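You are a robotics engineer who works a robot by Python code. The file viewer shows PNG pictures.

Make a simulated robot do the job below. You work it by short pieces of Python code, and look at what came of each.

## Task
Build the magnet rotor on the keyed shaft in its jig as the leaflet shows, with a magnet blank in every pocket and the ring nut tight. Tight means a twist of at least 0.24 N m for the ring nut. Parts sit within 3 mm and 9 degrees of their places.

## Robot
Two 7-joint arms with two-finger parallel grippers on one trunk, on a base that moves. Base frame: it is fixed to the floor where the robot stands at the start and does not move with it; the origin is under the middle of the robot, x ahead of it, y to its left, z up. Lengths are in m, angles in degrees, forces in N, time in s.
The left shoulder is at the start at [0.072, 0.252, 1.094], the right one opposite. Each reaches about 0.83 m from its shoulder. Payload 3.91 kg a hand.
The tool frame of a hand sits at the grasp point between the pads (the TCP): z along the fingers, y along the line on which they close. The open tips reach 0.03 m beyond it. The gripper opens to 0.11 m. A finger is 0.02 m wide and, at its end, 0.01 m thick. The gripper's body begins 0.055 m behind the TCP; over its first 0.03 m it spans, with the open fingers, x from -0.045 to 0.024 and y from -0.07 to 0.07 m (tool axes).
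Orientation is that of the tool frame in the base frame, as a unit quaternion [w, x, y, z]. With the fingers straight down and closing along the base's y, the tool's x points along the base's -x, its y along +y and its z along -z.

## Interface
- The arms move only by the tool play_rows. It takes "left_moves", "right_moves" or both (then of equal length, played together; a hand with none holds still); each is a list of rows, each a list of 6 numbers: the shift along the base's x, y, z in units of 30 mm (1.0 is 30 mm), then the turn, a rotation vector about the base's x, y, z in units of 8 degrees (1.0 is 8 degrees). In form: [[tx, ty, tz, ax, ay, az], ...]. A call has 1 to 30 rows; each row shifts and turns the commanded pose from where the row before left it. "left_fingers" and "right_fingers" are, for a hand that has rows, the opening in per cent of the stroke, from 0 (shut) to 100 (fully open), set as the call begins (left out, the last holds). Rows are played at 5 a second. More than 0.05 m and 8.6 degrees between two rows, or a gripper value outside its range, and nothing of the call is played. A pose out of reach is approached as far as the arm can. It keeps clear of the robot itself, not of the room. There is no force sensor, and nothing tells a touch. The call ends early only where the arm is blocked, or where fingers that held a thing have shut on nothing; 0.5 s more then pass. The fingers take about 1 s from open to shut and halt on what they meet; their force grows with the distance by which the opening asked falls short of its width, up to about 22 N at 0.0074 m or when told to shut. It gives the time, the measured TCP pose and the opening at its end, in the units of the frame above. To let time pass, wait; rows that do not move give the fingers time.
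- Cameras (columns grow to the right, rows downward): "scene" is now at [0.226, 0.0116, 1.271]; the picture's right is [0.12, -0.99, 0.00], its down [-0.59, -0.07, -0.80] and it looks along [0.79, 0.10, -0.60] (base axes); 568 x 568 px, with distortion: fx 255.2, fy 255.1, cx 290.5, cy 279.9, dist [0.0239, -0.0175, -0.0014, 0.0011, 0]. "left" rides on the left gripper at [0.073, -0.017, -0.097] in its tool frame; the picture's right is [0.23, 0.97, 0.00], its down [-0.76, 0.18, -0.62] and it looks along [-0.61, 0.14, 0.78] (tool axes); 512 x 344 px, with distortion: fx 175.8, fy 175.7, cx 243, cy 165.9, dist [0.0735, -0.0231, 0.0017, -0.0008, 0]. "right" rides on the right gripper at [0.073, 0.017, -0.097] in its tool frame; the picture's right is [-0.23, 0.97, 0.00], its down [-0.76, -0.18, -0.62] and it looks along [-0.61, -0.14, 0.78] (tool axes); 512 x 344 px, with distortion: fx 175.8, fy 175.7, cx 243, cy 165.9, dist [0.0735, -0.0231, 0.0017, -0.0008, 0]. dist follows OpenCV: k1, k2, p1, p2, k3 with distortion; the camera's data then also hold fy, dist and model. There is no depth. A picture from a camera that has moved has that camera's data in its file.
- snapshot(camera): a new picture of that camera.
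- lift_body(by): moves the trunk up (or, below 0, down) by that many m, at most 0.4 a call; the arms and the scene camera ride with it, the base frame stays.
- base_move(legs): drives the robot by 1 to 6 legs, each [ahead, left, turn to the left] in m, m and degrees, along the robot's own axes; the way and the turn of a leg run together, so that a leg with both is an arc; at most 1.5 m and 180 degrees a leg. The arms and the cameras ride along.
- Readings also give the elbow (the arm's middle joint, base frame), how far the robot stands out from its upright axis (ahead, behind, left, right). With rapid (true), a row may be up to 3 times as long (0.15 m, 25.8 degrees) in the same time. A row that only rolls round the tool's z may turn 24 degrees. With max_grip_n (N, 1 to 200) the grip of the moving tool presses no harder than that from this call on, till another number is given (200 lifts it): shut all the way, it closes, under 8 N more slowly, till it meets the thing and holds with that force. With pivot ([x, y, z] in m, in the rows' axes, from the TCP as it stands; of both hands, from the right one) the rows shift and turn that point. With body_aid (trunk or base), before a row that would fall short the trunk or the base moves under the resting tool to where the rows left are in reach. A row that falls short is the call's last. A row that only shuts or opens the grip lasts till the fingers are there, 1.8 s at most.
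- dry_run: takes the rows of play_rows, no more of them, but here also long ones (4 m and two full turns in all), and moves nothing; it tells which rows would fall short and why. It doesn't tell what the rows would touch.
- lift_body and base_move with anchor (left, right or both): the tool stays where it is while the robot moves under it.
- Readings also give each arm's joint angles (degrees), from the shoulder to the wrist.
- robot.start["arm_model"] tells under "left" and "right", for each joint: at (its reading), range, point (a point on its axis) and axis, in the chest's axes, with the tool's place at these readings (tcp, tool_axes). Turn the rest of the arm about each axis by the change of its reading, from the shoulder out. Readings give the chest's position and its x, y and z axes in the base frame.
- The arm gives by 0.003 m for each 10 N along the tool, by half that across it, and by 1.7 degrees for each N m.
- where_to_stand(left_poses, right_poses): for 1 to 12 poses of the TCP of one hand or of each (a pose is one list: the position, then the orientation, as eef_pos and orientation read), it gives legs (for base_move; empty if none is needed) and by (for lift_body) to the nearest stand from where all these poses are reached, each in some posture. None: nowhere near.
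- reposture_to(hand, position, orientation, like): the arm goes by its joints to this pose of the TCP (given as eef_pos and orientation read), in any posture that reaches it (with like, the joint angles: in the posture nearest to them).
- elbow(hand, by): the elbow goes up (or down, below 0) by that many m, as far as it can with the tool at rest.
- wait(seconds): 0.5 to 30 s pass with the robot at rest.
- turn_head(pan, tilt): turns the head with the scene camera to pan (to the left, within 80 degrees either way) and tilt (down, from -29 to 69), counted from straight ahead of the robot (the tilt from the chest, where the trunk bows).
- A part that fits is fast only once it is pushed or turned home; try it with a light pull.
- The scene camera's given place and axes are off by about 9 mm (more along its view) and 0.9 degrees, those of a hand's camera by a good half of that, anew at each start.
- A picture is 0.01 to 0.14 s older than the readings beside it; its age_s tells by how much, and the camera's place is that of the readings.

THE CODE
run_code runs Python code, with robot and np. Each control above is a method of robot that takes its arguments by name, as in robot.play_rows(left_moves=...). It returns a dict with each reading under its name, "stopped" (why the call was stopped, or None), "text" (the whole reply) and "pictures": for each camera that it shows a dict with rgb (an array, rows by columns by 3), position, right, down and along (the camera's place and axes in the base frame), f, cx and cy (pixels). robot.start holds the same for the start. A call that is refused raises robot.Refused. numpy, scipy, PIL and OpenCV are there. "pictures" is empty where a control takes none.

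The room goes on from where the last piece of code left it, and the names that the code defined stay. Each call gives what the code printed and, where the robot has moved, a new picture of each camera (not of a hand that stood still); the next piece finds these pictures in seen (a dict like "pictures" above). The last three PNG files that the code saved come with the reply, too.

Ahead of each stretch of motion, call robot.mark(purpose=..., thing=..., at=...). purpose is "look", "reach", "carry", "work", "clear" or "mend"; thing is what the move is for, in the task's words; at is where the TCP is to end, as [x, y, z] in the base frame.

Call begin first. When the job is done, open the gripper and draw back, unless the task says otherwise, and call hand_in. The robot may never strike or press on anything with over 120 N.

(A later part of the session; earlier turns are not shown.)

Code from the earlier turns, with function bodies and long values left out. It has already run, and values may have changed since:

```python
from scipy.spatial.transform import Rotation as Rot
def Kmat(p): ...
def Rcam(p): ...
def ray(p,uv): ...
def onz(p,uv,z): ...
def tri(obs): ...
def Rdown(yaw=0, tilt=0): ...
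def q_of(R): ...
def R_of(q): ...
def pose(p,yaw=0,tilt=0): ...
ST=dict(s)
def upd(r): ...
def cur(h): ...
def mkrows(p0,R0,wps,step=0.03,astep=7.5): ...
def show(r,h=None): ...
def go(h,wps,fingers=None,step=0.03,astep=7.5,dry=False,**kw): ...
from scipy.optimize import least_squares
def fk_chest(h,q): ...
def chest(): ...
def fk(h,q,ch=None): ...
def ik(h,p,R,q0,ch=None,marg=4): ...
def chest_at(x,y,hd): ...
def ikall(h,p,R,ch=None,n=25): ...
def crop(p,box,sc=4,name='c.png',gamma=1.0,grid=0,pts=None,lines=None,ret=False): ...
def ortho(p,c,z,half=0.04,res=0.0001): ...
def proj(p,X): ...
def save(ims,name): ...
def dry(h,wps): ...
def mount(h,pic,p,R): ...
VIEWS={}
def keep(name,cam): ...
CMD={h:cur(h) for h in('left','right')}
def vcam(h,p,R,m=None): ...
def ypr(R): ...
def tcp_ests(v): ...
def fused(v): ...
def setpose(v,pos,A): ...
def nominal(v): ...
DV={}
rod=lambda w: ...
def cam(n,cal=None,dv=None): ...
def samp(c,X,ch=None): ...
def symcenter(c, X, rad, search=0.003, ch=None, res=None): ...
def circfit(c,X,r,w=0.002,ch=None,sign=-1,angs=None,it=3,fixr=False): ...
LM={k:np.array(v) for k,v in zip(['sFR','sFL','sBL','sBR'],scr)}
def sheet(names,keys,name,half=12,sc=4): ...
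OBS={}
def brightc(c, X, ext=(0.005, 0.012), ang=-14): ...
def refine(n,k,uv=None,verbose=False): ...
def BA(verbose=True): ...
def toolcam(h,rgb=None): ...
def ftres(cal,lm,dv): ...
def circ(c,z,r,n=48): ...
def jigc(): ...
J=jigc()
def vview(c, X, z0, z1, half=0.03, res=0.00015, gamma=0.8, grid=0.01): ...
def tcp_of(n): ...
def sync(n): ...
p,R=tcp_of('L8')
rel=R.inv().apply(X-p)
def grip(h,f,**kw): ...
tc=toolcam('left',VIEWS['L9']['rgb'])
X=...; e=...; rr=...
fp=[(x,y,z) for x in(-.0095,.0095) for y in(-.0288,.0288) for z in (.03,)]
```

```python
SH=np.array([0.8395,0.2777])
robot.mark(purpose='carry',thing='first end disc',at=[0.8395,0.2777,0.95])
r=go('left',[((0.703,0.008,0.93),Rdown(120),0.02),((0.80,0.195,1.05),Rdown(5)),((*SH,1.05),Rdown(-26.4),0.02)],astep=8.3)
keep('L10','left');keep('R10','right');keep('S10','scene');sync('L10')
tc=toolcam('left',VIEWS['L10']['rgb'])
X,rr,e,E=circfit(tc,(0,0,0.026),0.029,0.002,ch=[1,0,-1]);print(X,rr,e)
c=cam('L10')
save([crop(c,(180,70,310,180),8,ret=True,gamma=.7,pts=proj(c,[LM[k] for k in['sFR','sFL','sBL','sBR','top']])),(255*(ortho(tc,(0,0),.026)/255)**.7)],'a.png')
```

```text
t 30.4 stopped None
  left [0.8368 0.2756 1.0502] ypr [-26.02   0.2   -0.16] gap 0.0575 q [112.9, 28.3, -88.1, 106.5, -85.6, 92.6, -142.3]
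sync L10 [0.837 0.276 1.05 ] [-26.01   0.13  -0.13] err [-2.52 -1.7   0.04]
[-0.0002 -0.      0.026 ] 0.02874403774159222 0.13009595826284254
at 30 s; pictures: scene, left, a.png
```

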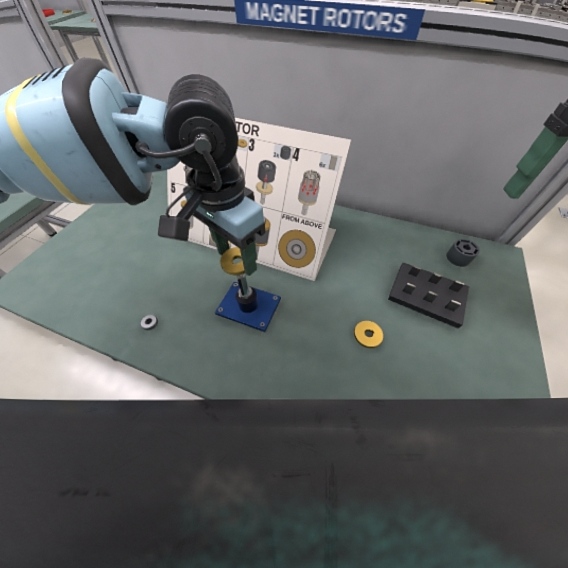

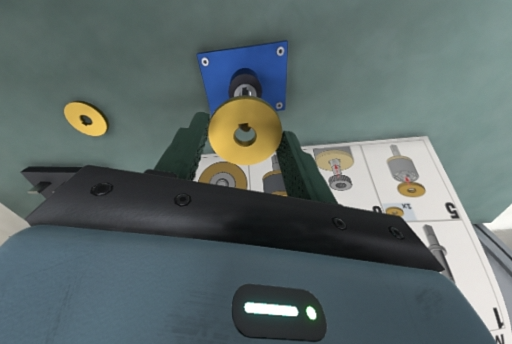

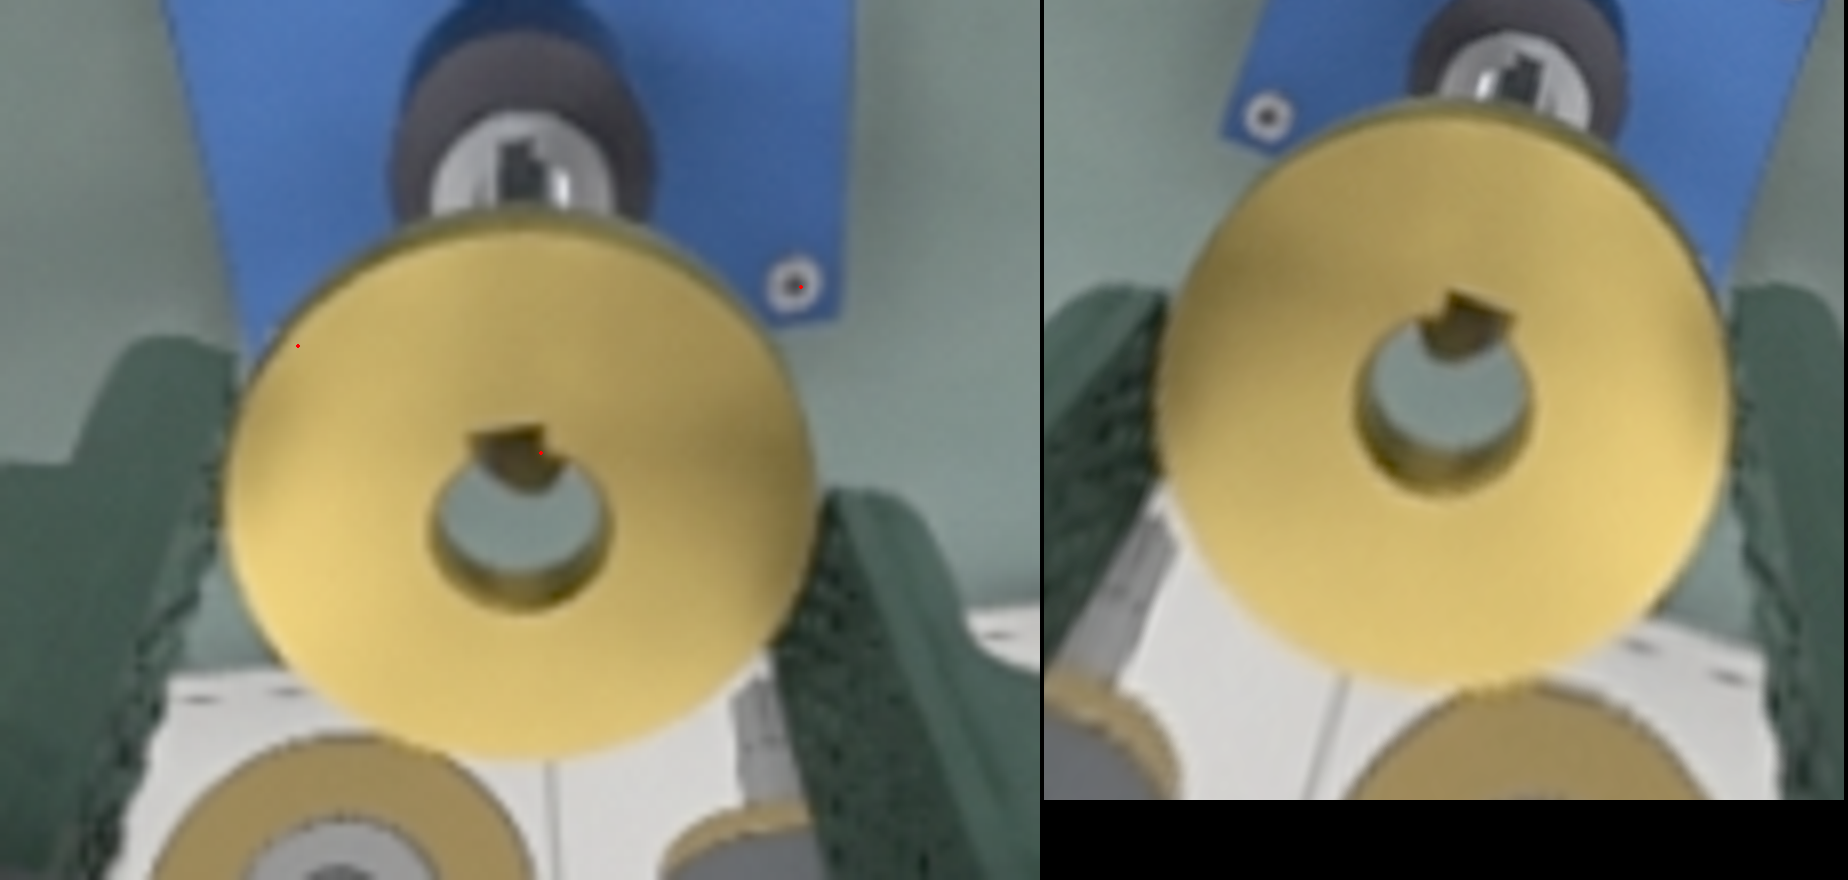

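```python
def locate(n,keys,dosync=True):
    for k in keys: refine(n,k)
    def f(d):
        c=cam(n,dv=d);e=(proj(c,[LM[k] for k in keys])-[OBS[(n,k)] for k in keys])/0.15
        return np.r_[(e/(1+(e/3)**2)**.25).ravel(),d/np.r_[[0.0005]*3,[0.0012]*3]]
    o=least_squares(f,np.zeros(6),x_scale=.001);DV[n]=o.x
    print('locate',n,(o.x[:3]*1000).round(2),np.degrees(o.x[3:]).round(2),'res',np.linalg.norm(proj(cam(n),[LM[k] for k in keys])-[OBS[(n,k)] for k in keys],axis=1).round(2))
    if dosync: sync(n)
locate('L10',['sFR','sFL','sBL','dB'])
r=go('left',[((*SH,1.04),Rdown(-27.5),0.01),((*SH,1.022),None,0.009)])
keep('L11','left');locate('L11',['sFR','sFL','dB'])
c=cam('L11')
save([crop(c,(180,30,310,180),7,ret=True,gamma=.7,pts=proj(c,[LM[k] for k in['sFR','sFL','sBL','sBR','top']]))],'a.png')
```

```text
locate L10 [0.37 0.79 0.03] [ 0.04 -0.04  0.04] res [0.15 0.01 0.06 0.09]
sync L10 [0.8374 0.2769 1.0501] [-25.96   0.12  -0.08] err [0.44 0.91 0.06]
t 31.5 stopped None
  left [0.84  0.277 1.022] ypr [-27.66   0.08  -0.14] gap 0.0575 q [110.2, 28.2, -89.8, 106.3, -88.8, 90.4, -144.5]
locate L11 [-0.09  0.4  -0.29] [0.04 0.01 0.03] res [0.07 0.07 0.02]
sync L11 [0.8403 0.2774 1.022 ] [-27.69   0.13  -0.1 ] err [ 0.76 -0.28  0.04]
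at 32 s; pictures: scene, left, a.png
```

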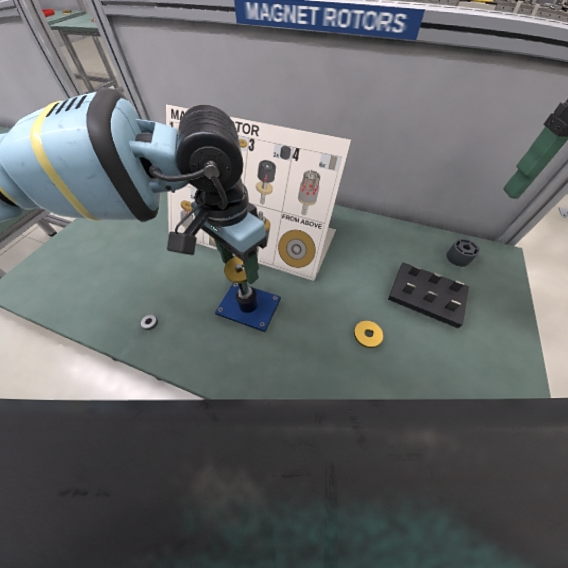

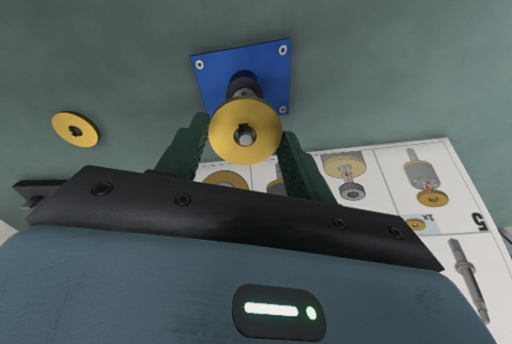

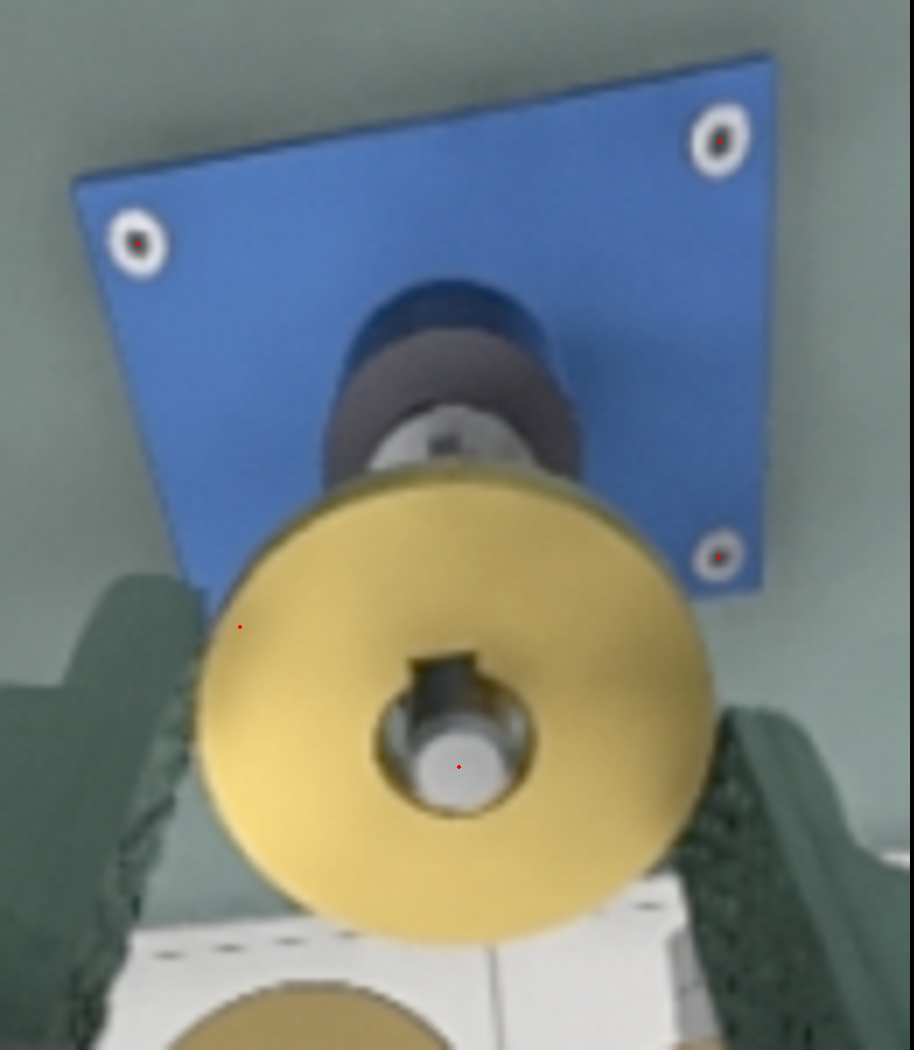

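```python
r=go('left',[((0.8392,0.2778,1.012),None,0.01),((0.8392,0.2778,0.996),None,0.004)])
keep('L12','left');locate('L12',['sFR','sFL','sBL','dB'])
tc=toolcam('left',VIEWS['L12']['rgb'])
X,rr,e,E=circfit(tc,(0,0,0.026),0.029,0.002,ch=[1,0,-1]);print(X,rr,e)
c=cam('L12')
save([crop(c,(180,30,310,180),7,ret=True,gamma=.7,pts=proj(c,[LM[k] for k in['sFR','sFL','sBL','sBR','top']]))],'a.png')
if abs(rr-0.02874)<0.00015 and np.linalg.norm(X[:2])<0.0008 and abs(CMD['left'][0][2]-0.996)<0.0012:
    r=go('left',[((0.8392,0.2778,0.96),None,0.009),((0.8392,0.2778,0.952),None,0.004)])
    keep('L13','left');locate('L13',['sFR','sFL'])
    tc=toolcam('left',VIEWS['L13']['rgb'])
    X,rr,e,E=circfit(tc,(0,0,0.026),0.029,0.002,ch=[1,0,-1]);print(X,rr,e)
    keep('R13','right');keep('S13','scene')
    save([vview(cam(n),J,.88,1.02,0.045) for n in['S13','R13']],'b.png')
```

```text
t 33.2 stopped None
  left [0.84   0.2769 0.997 ] ypr [-27.66   0.08  -0.14] gap 0.0575 q [107.9, 28.3, -91.3, 106.4, -91.5, 88.5, -144.4]
locate L12 [-0.16  0.94 -0.44] [0.05 0.02 0.05] res [0.13 0.03 0.08 0.05]
sync L12 [0.8395 0.2778 0.9964] [-27.68   0.12  -0.08] err [ 0.35 -0.    0.44]
[-0.0004  0.      0.026 ] 0.028804985642032745 0.1343955178633345
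t 34.9 stopped None
  left [0.8391 0.277  0.9533] ypr [-27.66  -0.08   0.14] gap 0.0575 q [103.8, 28.1, -93.8, 105.7, -96.3, 85.2, -144.5]
locate L13 [-0.31  0.83 -0.03] [0.05 0.02 0.05] res [0.08 0.1 ]
sync L13 [0.8385 0.278  0.9538] [-27.69  -0.01   0.11] err [-0.71  0.24  1.8 ]
[-0.0003  0.0001  0.026 ] 0.028822741133939317 0.1358776811778116
at 35 s; pictures: scene, left, a.png, b.png
```

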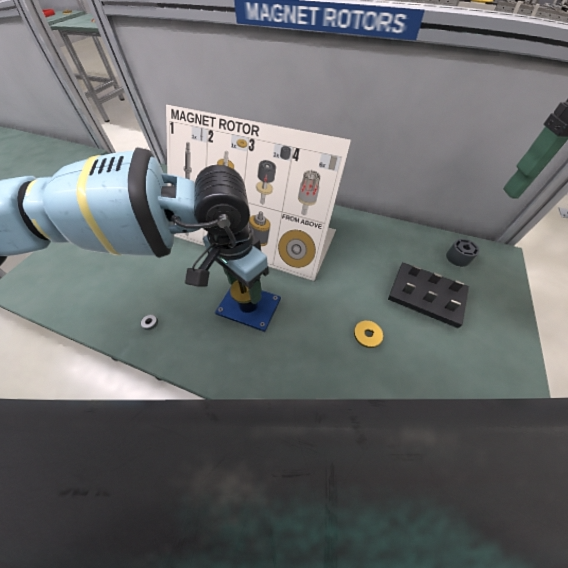

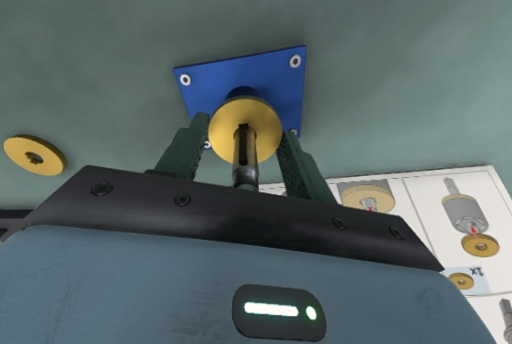

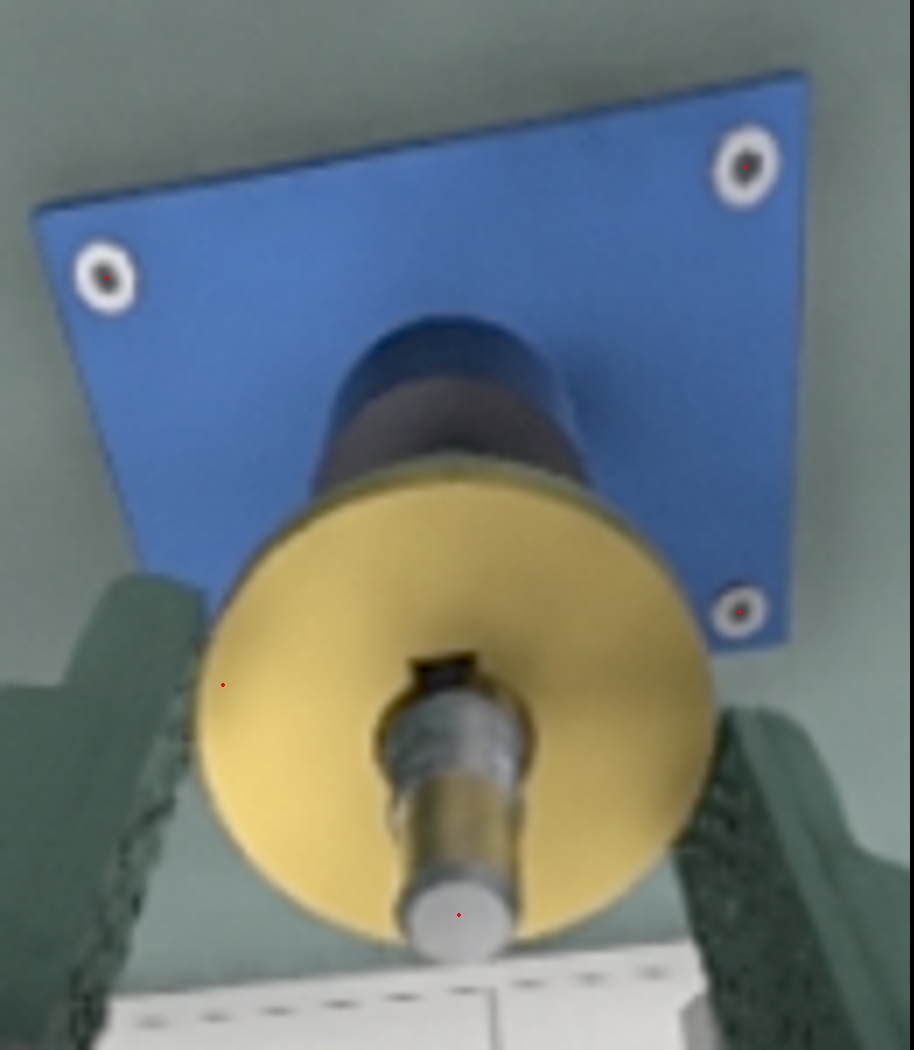

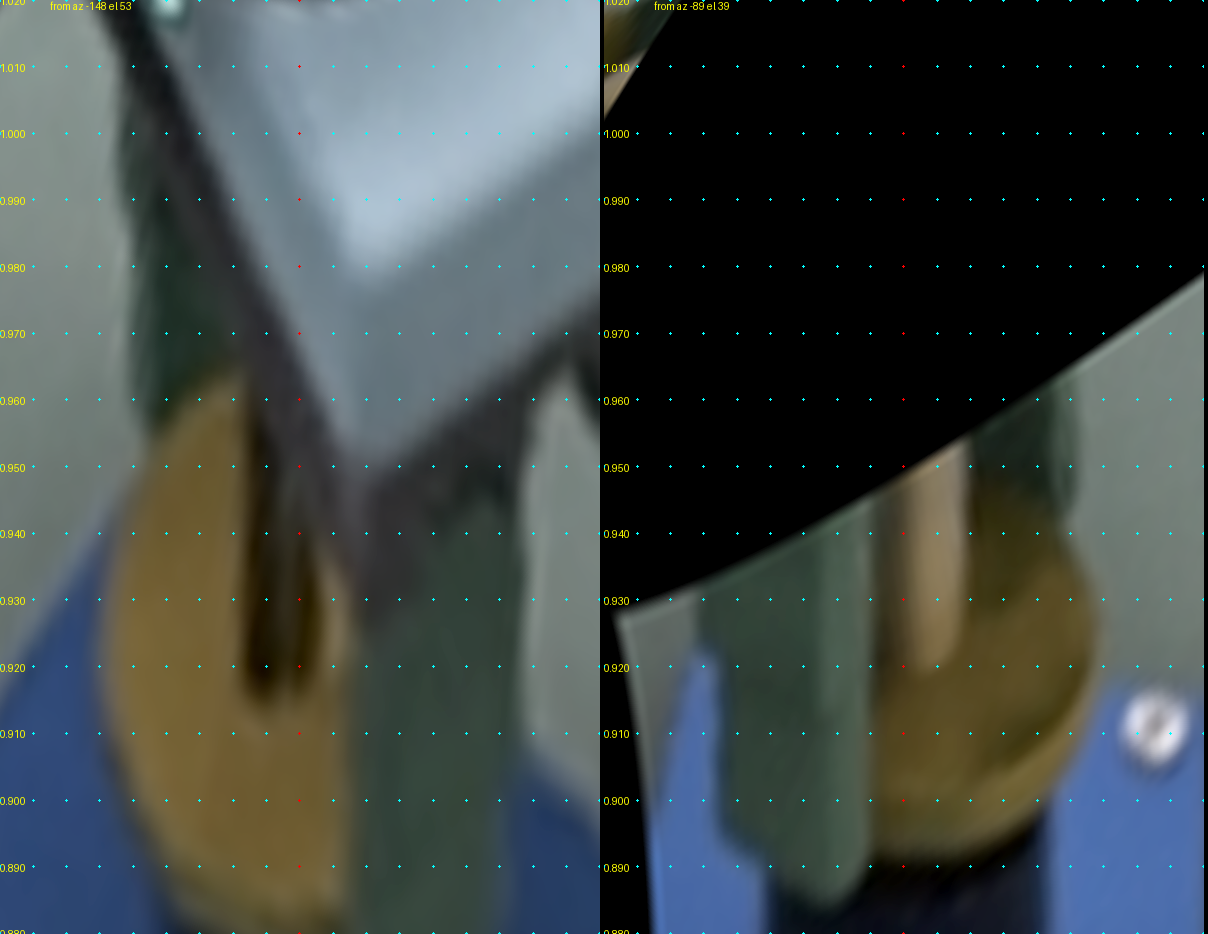

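```python
robot.mark(purpose='work',thing='first end disc',at=[0.839,0.278,0.950])
r=go('left',[((0.8390,0.2779,0.9503),None,0.002)])
keep('L14','left');locate('L14',['sFR','sFL','dB'],False);print(tcp_of('L14')[0])
tc=toolcam('left',VIEWS['L14']['rgb'])
X,rr,e,E=circfit(tc,(0,0,0.026),0.029,0.002,ch=[1,0,-1]);print(X,rr,e)
```

```text
t 35.6 stopped None
  left [0.8395 0.277  0.9533] ypr [-27.77  -0.11   0.03] gap 0.0575 q [103.8, 28.0, -93.8, 105.4, -96.1, 85.2, -144.8]
locate L14 [-0.48  0.71  0.36] [-0.02  0.02  0.11] res [0.05 0.14 0.11]
[0.839  0.2782 0.9537]
[-0.0002 -0.      0.026 ] 0.028791641975704187 0.13850428585349475
at 36 s; pictures: scene
```

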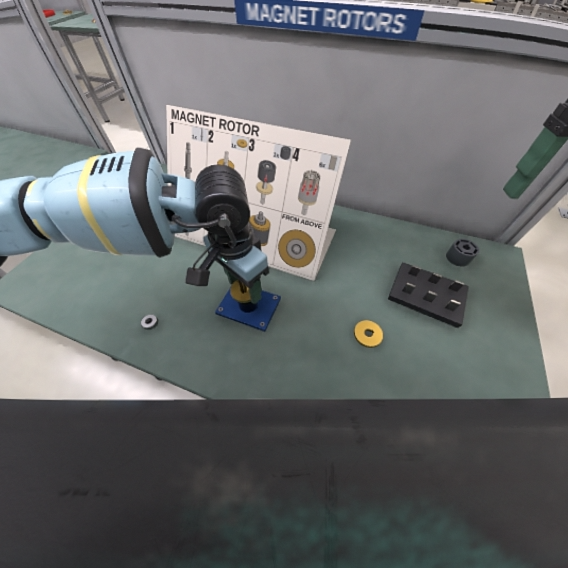

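```python
save([vview(cam(n),LM['dB'],.825,.895,0.035,res=.0001,grid=.005) for n in['L13','L12']],'a.png')
for n in ['S2','L3','L4','L5','R3','L10']:
    c=cam(n);az=np.degrees(np.arctan2(*(c['position']-J)[[1,0]]));out=[]
    for z in(.918,.920,.922):
        X,rr,e,E=circfit(c,(*J[:2],z),0.0145,0.002,angs=az+np.arange(-95,96,4) if n!='L10' else az+np.arange(-80,81,4));d=X-J
        out.append((z,round(float(d[:2]@[np.cos(np.radians(az)),np.sin(np.radians(az))])*1000,2),round(rr*1000,2)))
    print(n,out)
for n in['L13','L12']:
    c=cam(n);d=c['position']-LM['dB'];print(np.hypot(*d[:2]),d[2])
```

```text
S2 [(0.918, -1.44, np.float64(14.04)), (0.92, 0.12, np.float64(13.97)), (0.922, 1.69, np.float64(13.88))]
L3 [(0.918, -1.46, np.float64(14.09)), (0.92, 0.45, np.float64(14.02)), (0.922, 2.38, np.float64(13.94))]
L4 [(0.918, -0.79, np.float64(14.17)), (0.92, 0.35, np.float64(14.04)), (0.922, 1.48, np.float64(13.92))]
L5 [(0.918, -0.4, np.float64(13.73)), (0.92, 0.74, np.float64(13.61)), (0.922, 1.87, np.float64(13.49))]
R3 [(0.918, -2.01, np.float64(14.12)), (0.92, 0.22, np.float64(14.04)), (0.922, 2.46, np.float64(13.96))]
L10 [(0.918, -0.7, np.float64(14.24)), (0.92, -0.11, np.float64(14.12)), (0.922, 0.51, np.float64(13.99))]
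0.2876345900468289 0.18466954780569234
0.28724393766501055 0.22751407842000337
at 36 s; pictures: a.png
```

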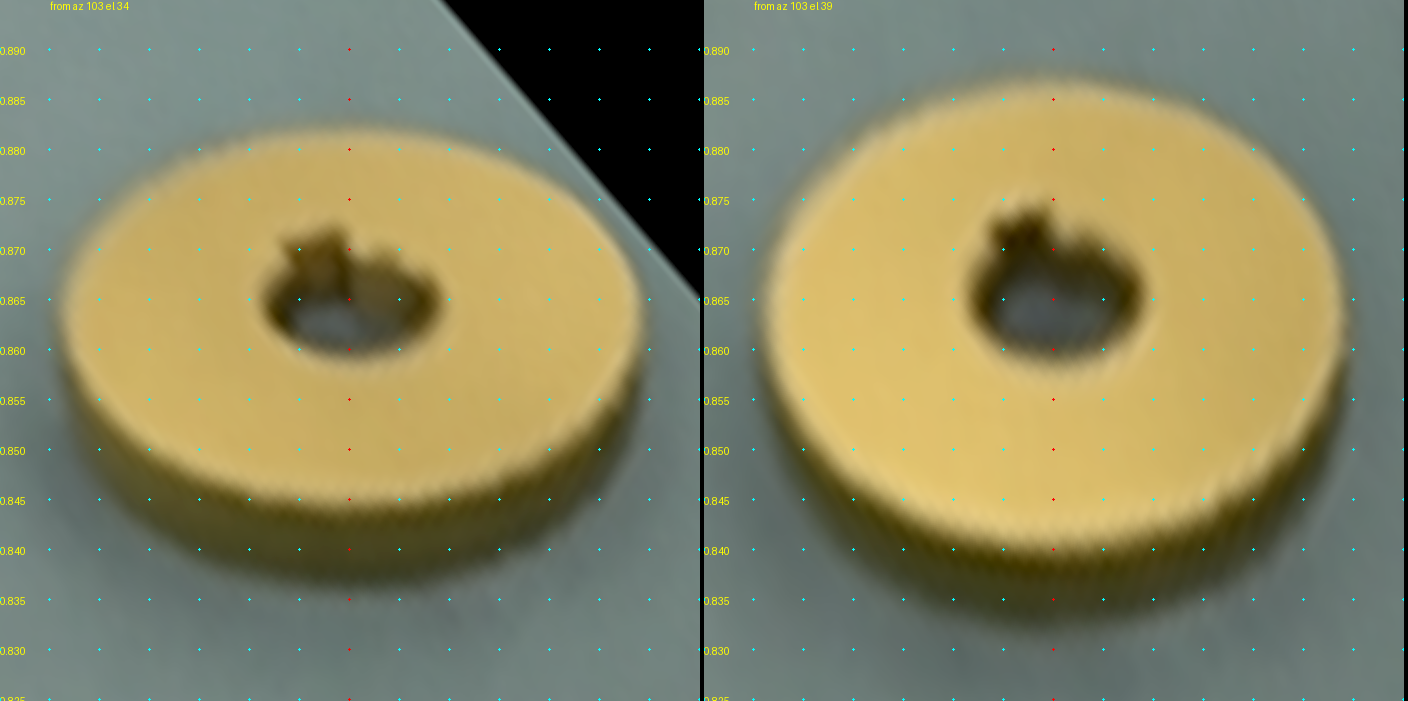

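```python
for z in(0.96,1.0,1.04):
  for yaw in(-130,-115,-30,-15,0,10):
    c=vcam('left',(0.746,0.467,z),Rdown(yaw));print(z,yaw,proj(c,[(*SH,.93),(*SH,.965),(*SH,1.0)]).round().tolist())
wr=[((1.06,-0.18,1.0),Rdown(0)),((1.1116,-0.194,0.92),Rdown(0)),((1.1116,-0.194,0.90),Rdown(0))]
dry('right',wr)
save([ortho(cam(n),LM['core'],LM['core'][2],res=.00015) for n in ['S2','R2','R3']],'a.png')
```

```text
0.96 -130 [[380.0, 230.0], [401.0, 260.0], [427.0, 300.0]]
0.96 -115 [[337.0, 245.0], [350.0, 274.0], [367.0, 312.0]]
0.96 -30 [[124.0, 237.0], [106.0, 267.0], [84.0, 306.0]]
0.96 -15 [[78.0, 217.0], [51.0, 248.0], [16.0, 289.0]]
0.96 0 [[25.0, 184.0], [-15.0, 215.0], [-59.0, 256.0]]
0.96 10 [[-14.0, 152.0], [-60.0, 182.0], [-74.0, 215.0]]
1.0 -130 [[362.0, 204.0], [378.0, 226.0], [397.0, 255.0]]
1.0 -115 [[326.0, 220.0], [336.0, 242.0], [348.0, 270.0]]
1.0 -30 [[139.0, 212.0], [126.0, 234.0], [109.0, 262.0]]
1.0 -15 [[101.0, 191.0], [81.0, 213.0], [55.0, 243.0]]
1.0 0 [[59.0, 159.0], [30.0, 181.0], [-9.0, 210.0]]
1.0 10 [[30.0, 130.0], [-7.0, 149.0], [-54.0, 177.0]]
1.04 -130 [[349.0, 184.0], [360.0, 201.0], [375.0, 223.0]]
1.04 -115 [[317.0, 200.0], [325.0, 217.0], [334.0, 238.0]]
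1.04 -30 [[150.0, 192.0], [140.0, 209.0], [128.0, 230.0]]
1.04 -15 [[118.0, 171.0], [103.0, 188.0], [84.0, 210.0]]
1.04 0 [[85.0, 141.0], [63.0, 157.0], [34.0, 177.0]]
1.04 10 [[62.0, 114.0], [35.0, 127.0], [-1.0, 146.0]]
5 every row is in reach
at 36 s; pictures: scene, a.png
```

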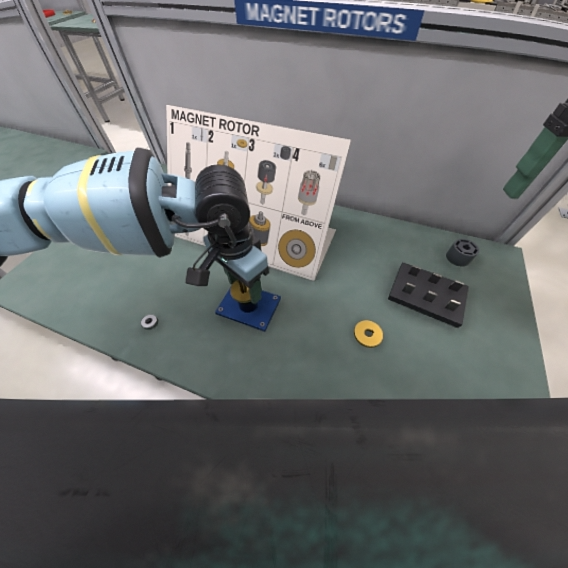

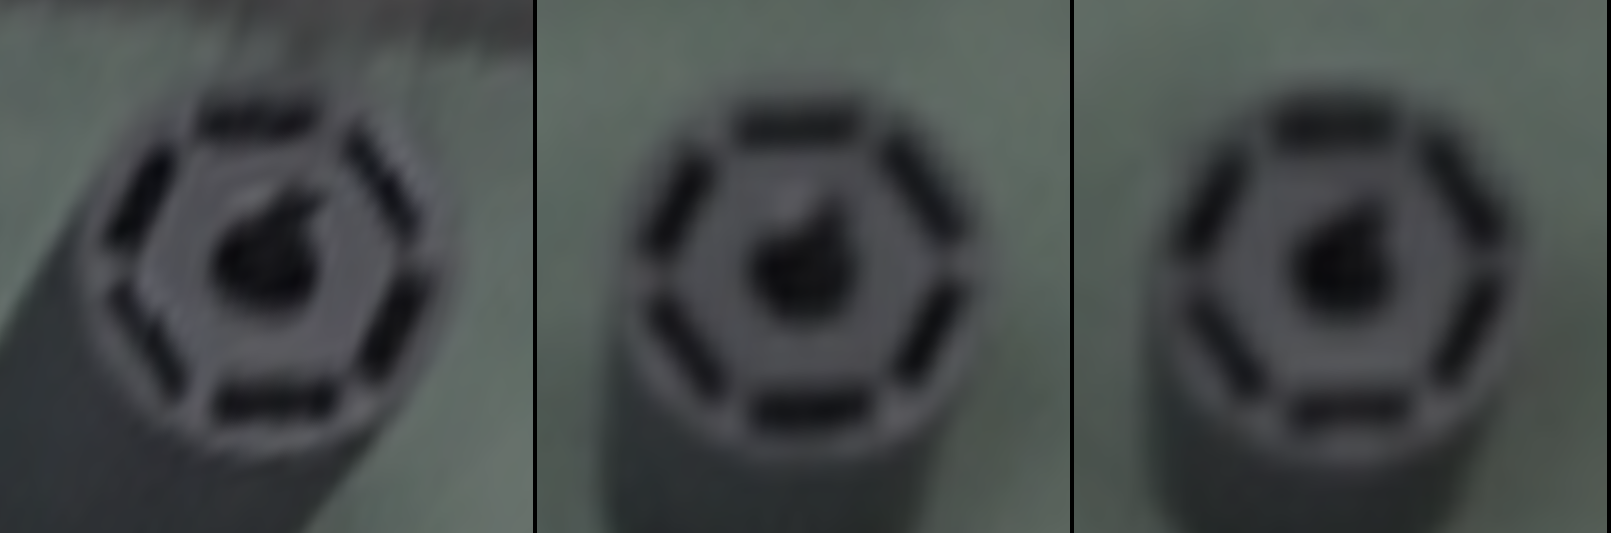

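```python
print(proj(vcam('left',(0.775,0.51,1.055),Rdown(0)),[(*SH,.93),(*SH,.965),(*SH,1.0)]))
robot.mark(purpose='clear',thing='first end disc',at=[0.775,0.51,1.055])
grip('left',64)
r=go('left',[((0.839,0.278,0.965),None,0.015),((0.839,0.278,1.045),None,0.028),((0.775,0.51,1.055),Rdown(0),0.035)])
keep('L15','left');keep('S15','scene');locate('L15',['sFR','sFL','sBL','nut'])
save([vview(cam(n),J,.88,1.02,0.045) for n in['S15','L15']],'a.png')
```

```text
[[ 45.1523 107.232 ]
 [ 17.2067 119.4049]
 [-18.0693 135.8216]]
t 36.5 stopped None
  left [0.8406 0.2764 0.9504] ypr [-27.77  -0.22   0.05] gap 0.0704 q [103.6, 28.1, -93.9, 105.4, -96.5, 84.9, -144.8]
t 39.2 stopped None
  left [0.7766 0.51   1.0524] ypr [-0.    0.   -0.34] gap 0.0704 q [112.8, 64.2, -87.1, 112.2, -85.9, 94.8, -146.6]
locate L15 [-0.18  0.65  0.17] [0.02 0.02 0.07] res [0.13 0.09 0.08 0.09]
sync L15 [0.7766 0.5096 1.0535] [ 0.03  0.05 -0.38] err [ 1.59 -0.42 -1.54]
at 39 s; pictures: scene, left, a.png
```

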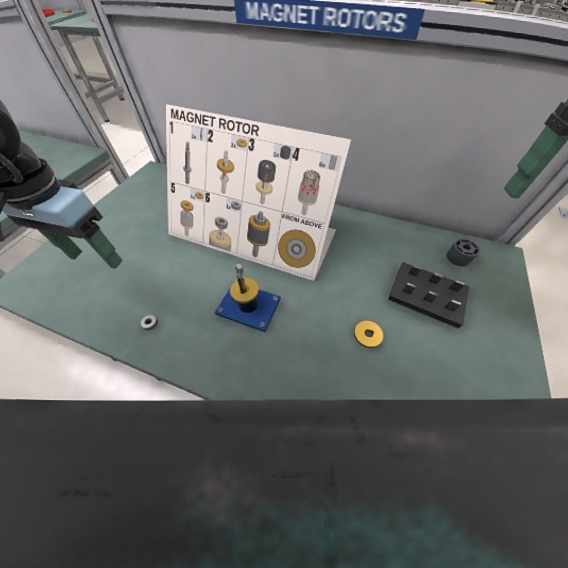

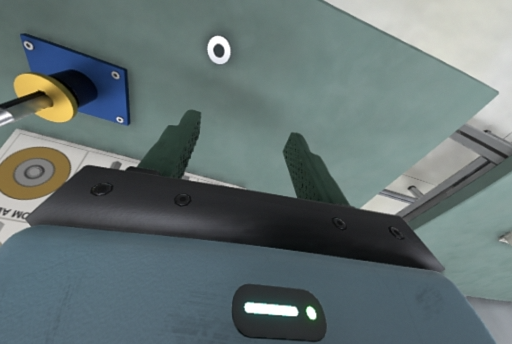

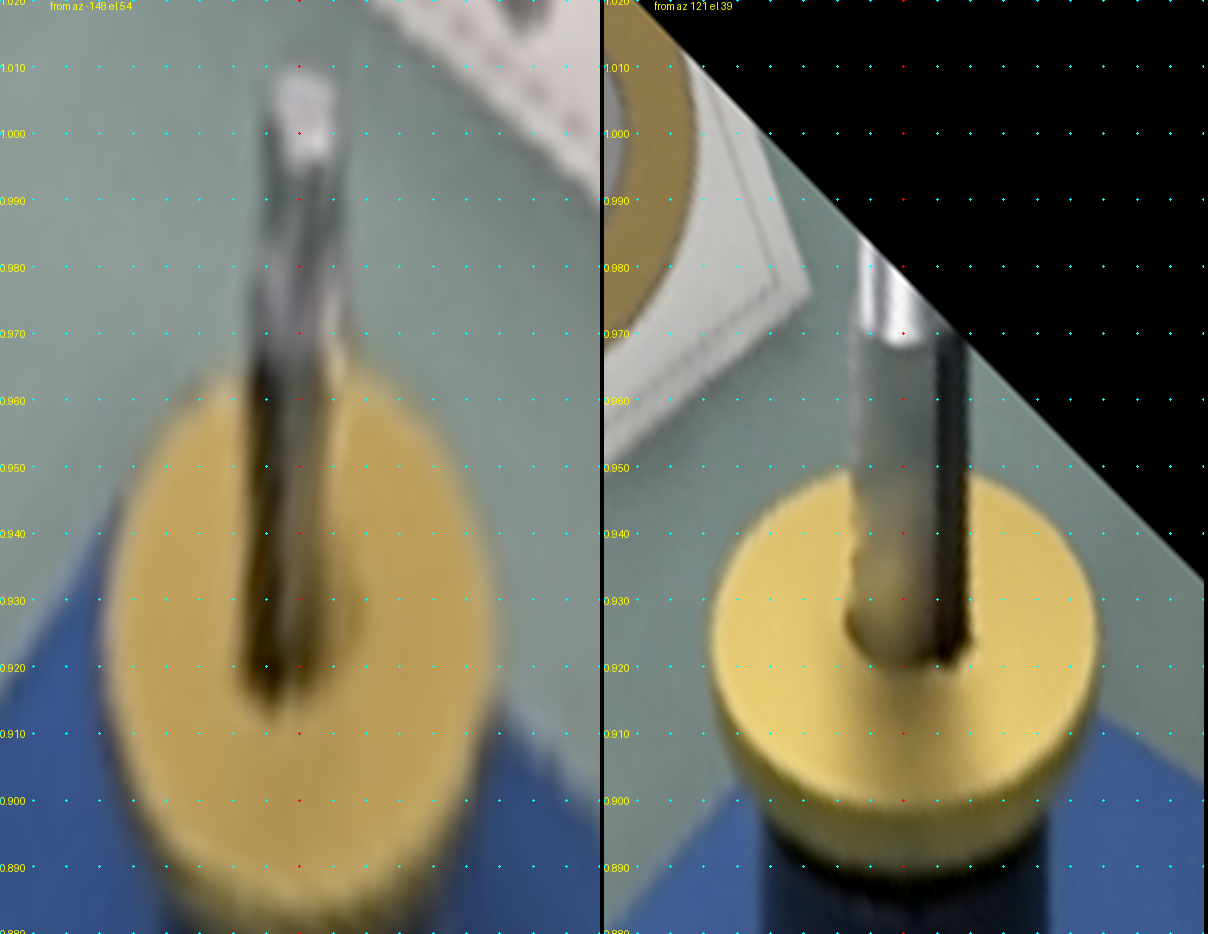

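```python
print([onz(cam('R2'),uv,.859) for uv in [(186,188),(300,196)]])
print('leaflet',[tri([(cam('S2'),a),(cam('S3'),b)])[0] for a,b in [((372.5,70),(351,139)),((132.5,41),(166,104)),((320,267),(315,280)),((142,212),(168,234))]])
keep('R15','right');sync('R15')
wr=[((1.06,-0.17,1.0),Rdown(-20)),((1.1116,-0.194,0.935),Rdown(-35)),((1.1116,-0.194,0.90),Rdown(-35)),((1.10,-0.18,0.97),Rdown(-25)),((0.86,0.12,1.075),Rdown(130)),((*SH,1.06),Rdown(166)),((*SH,0.97),Rdown(166))]
dry('right',wr)
q=np.array(ST['right_joint angles'])
for p,R in wr:
    q,e=ik('right',np.array(p),R,q);print(q.round(0),round(e,2),fk('right',q)[2][3])
```

```text
[array([ 1.1987, -0.2745,  0.859 ]), array([1.2184, 0.0386, 0.859 ])]
leaflet [array([1.088 , 0.1302, 1.1243]), array([1.1408, 0.5433, 1.1234]), array([0.969 , 0.1503, 0.8305]), array([0.9946, 0.5647, 0.8641])]
sync R15 [ 0.9261 -0.1352  1.2   ] [14.98 -0.07  0.4 ] err [ 0.09 -2.27  1.17]
16 every row is in reach
[ 98.  55. -74.  83.  83. -95.  62.] 0.0 [ 0.8112 -0.3511  1.1658]
[ 94.  48. -77.  64.  80. -87.  64.] 0.0 [ 0.8293 -0.3175  1.1441]
[ 90.  47. -75.  61.  78. -85.  63.] 0.0 [ 0.8283 -0.3115  1.1254]
[ 93.  49. -68.  70.  77. -95.  58.] 0.0 [ 0.8264 -0.3219  1.1426]
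[ 109.   24.  -78.  108.   93. -101.  -31.] 0.0 [ 0.8755 -0.1823  1.2046]
[117.  -2. -90.  80.  97. -91. -69.] 0.0 [ 0.8493 -0.0307  1.2431]
[107.  -2. -94.  81.  88. -86. -68.] 0.0 [ 0.8514 -0.0298  1.1834]
at 39 s; pictures: scene
```

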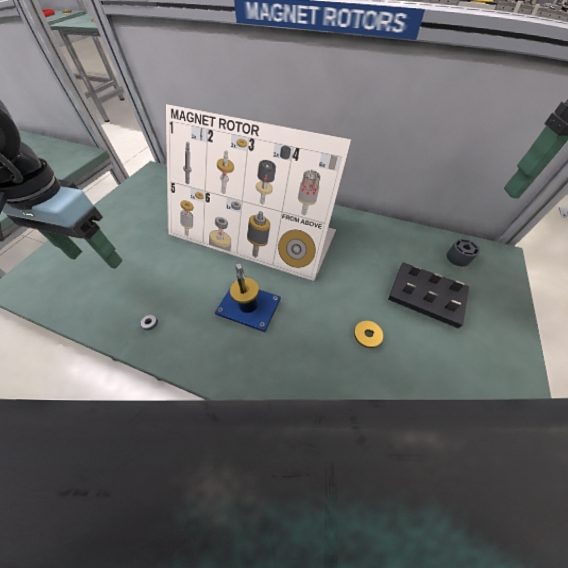

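```python
robot.mark(purpose='reach',thing='rotor core',at=[1.1116,-0.194,0.902])
r=go('right',[((1.015,-0.16,1.0),Rdown(-8))],fingers=72)
keep('R16','right');sync('R16')
r=go('right',[((1.1116,-0.194,0.945),Rdown(-15),0.025)])
keep('R17','right');sync('R17')
save([(255*(ortho(cam(n),LM['core'],LM['core'][2],res=.0001)/255)**.7) for n in ['R16','R17']],'a.png')
crop(VIEWS['R16'],(100,0,450,200),4,'b.png')
```

```text
t 41.4 stopped None
  right [ 1.0134 -0.1582  1.0005] ypr [-8.02  0.21 -0.24] gap 0.0788 q [106.8, 60.9, -88.6, 96.0, 88.7, -89.5, 57.8]
sync R16 [ 1.0139 -0.1584  0.9999] [-8.    0.15 -0.18] err [-1.11  1.62 -0.08]
t 43.0 stopped None
  right [ 1.1131 -0.1937  0.9437] ypr [-14.7   -0.11   0.01] gap 0.0788 q [102.1, 49.1, -90.1, 63.6, 88.2, -83.0, 44.1]
sync R17 [ 1.1123 -0.1938  0.9446] [-14.67  -0.11   0.05] err [ 0.7   0.22 -0.39]
at 43 s; pictures: scene, right, a.png, b.png
```

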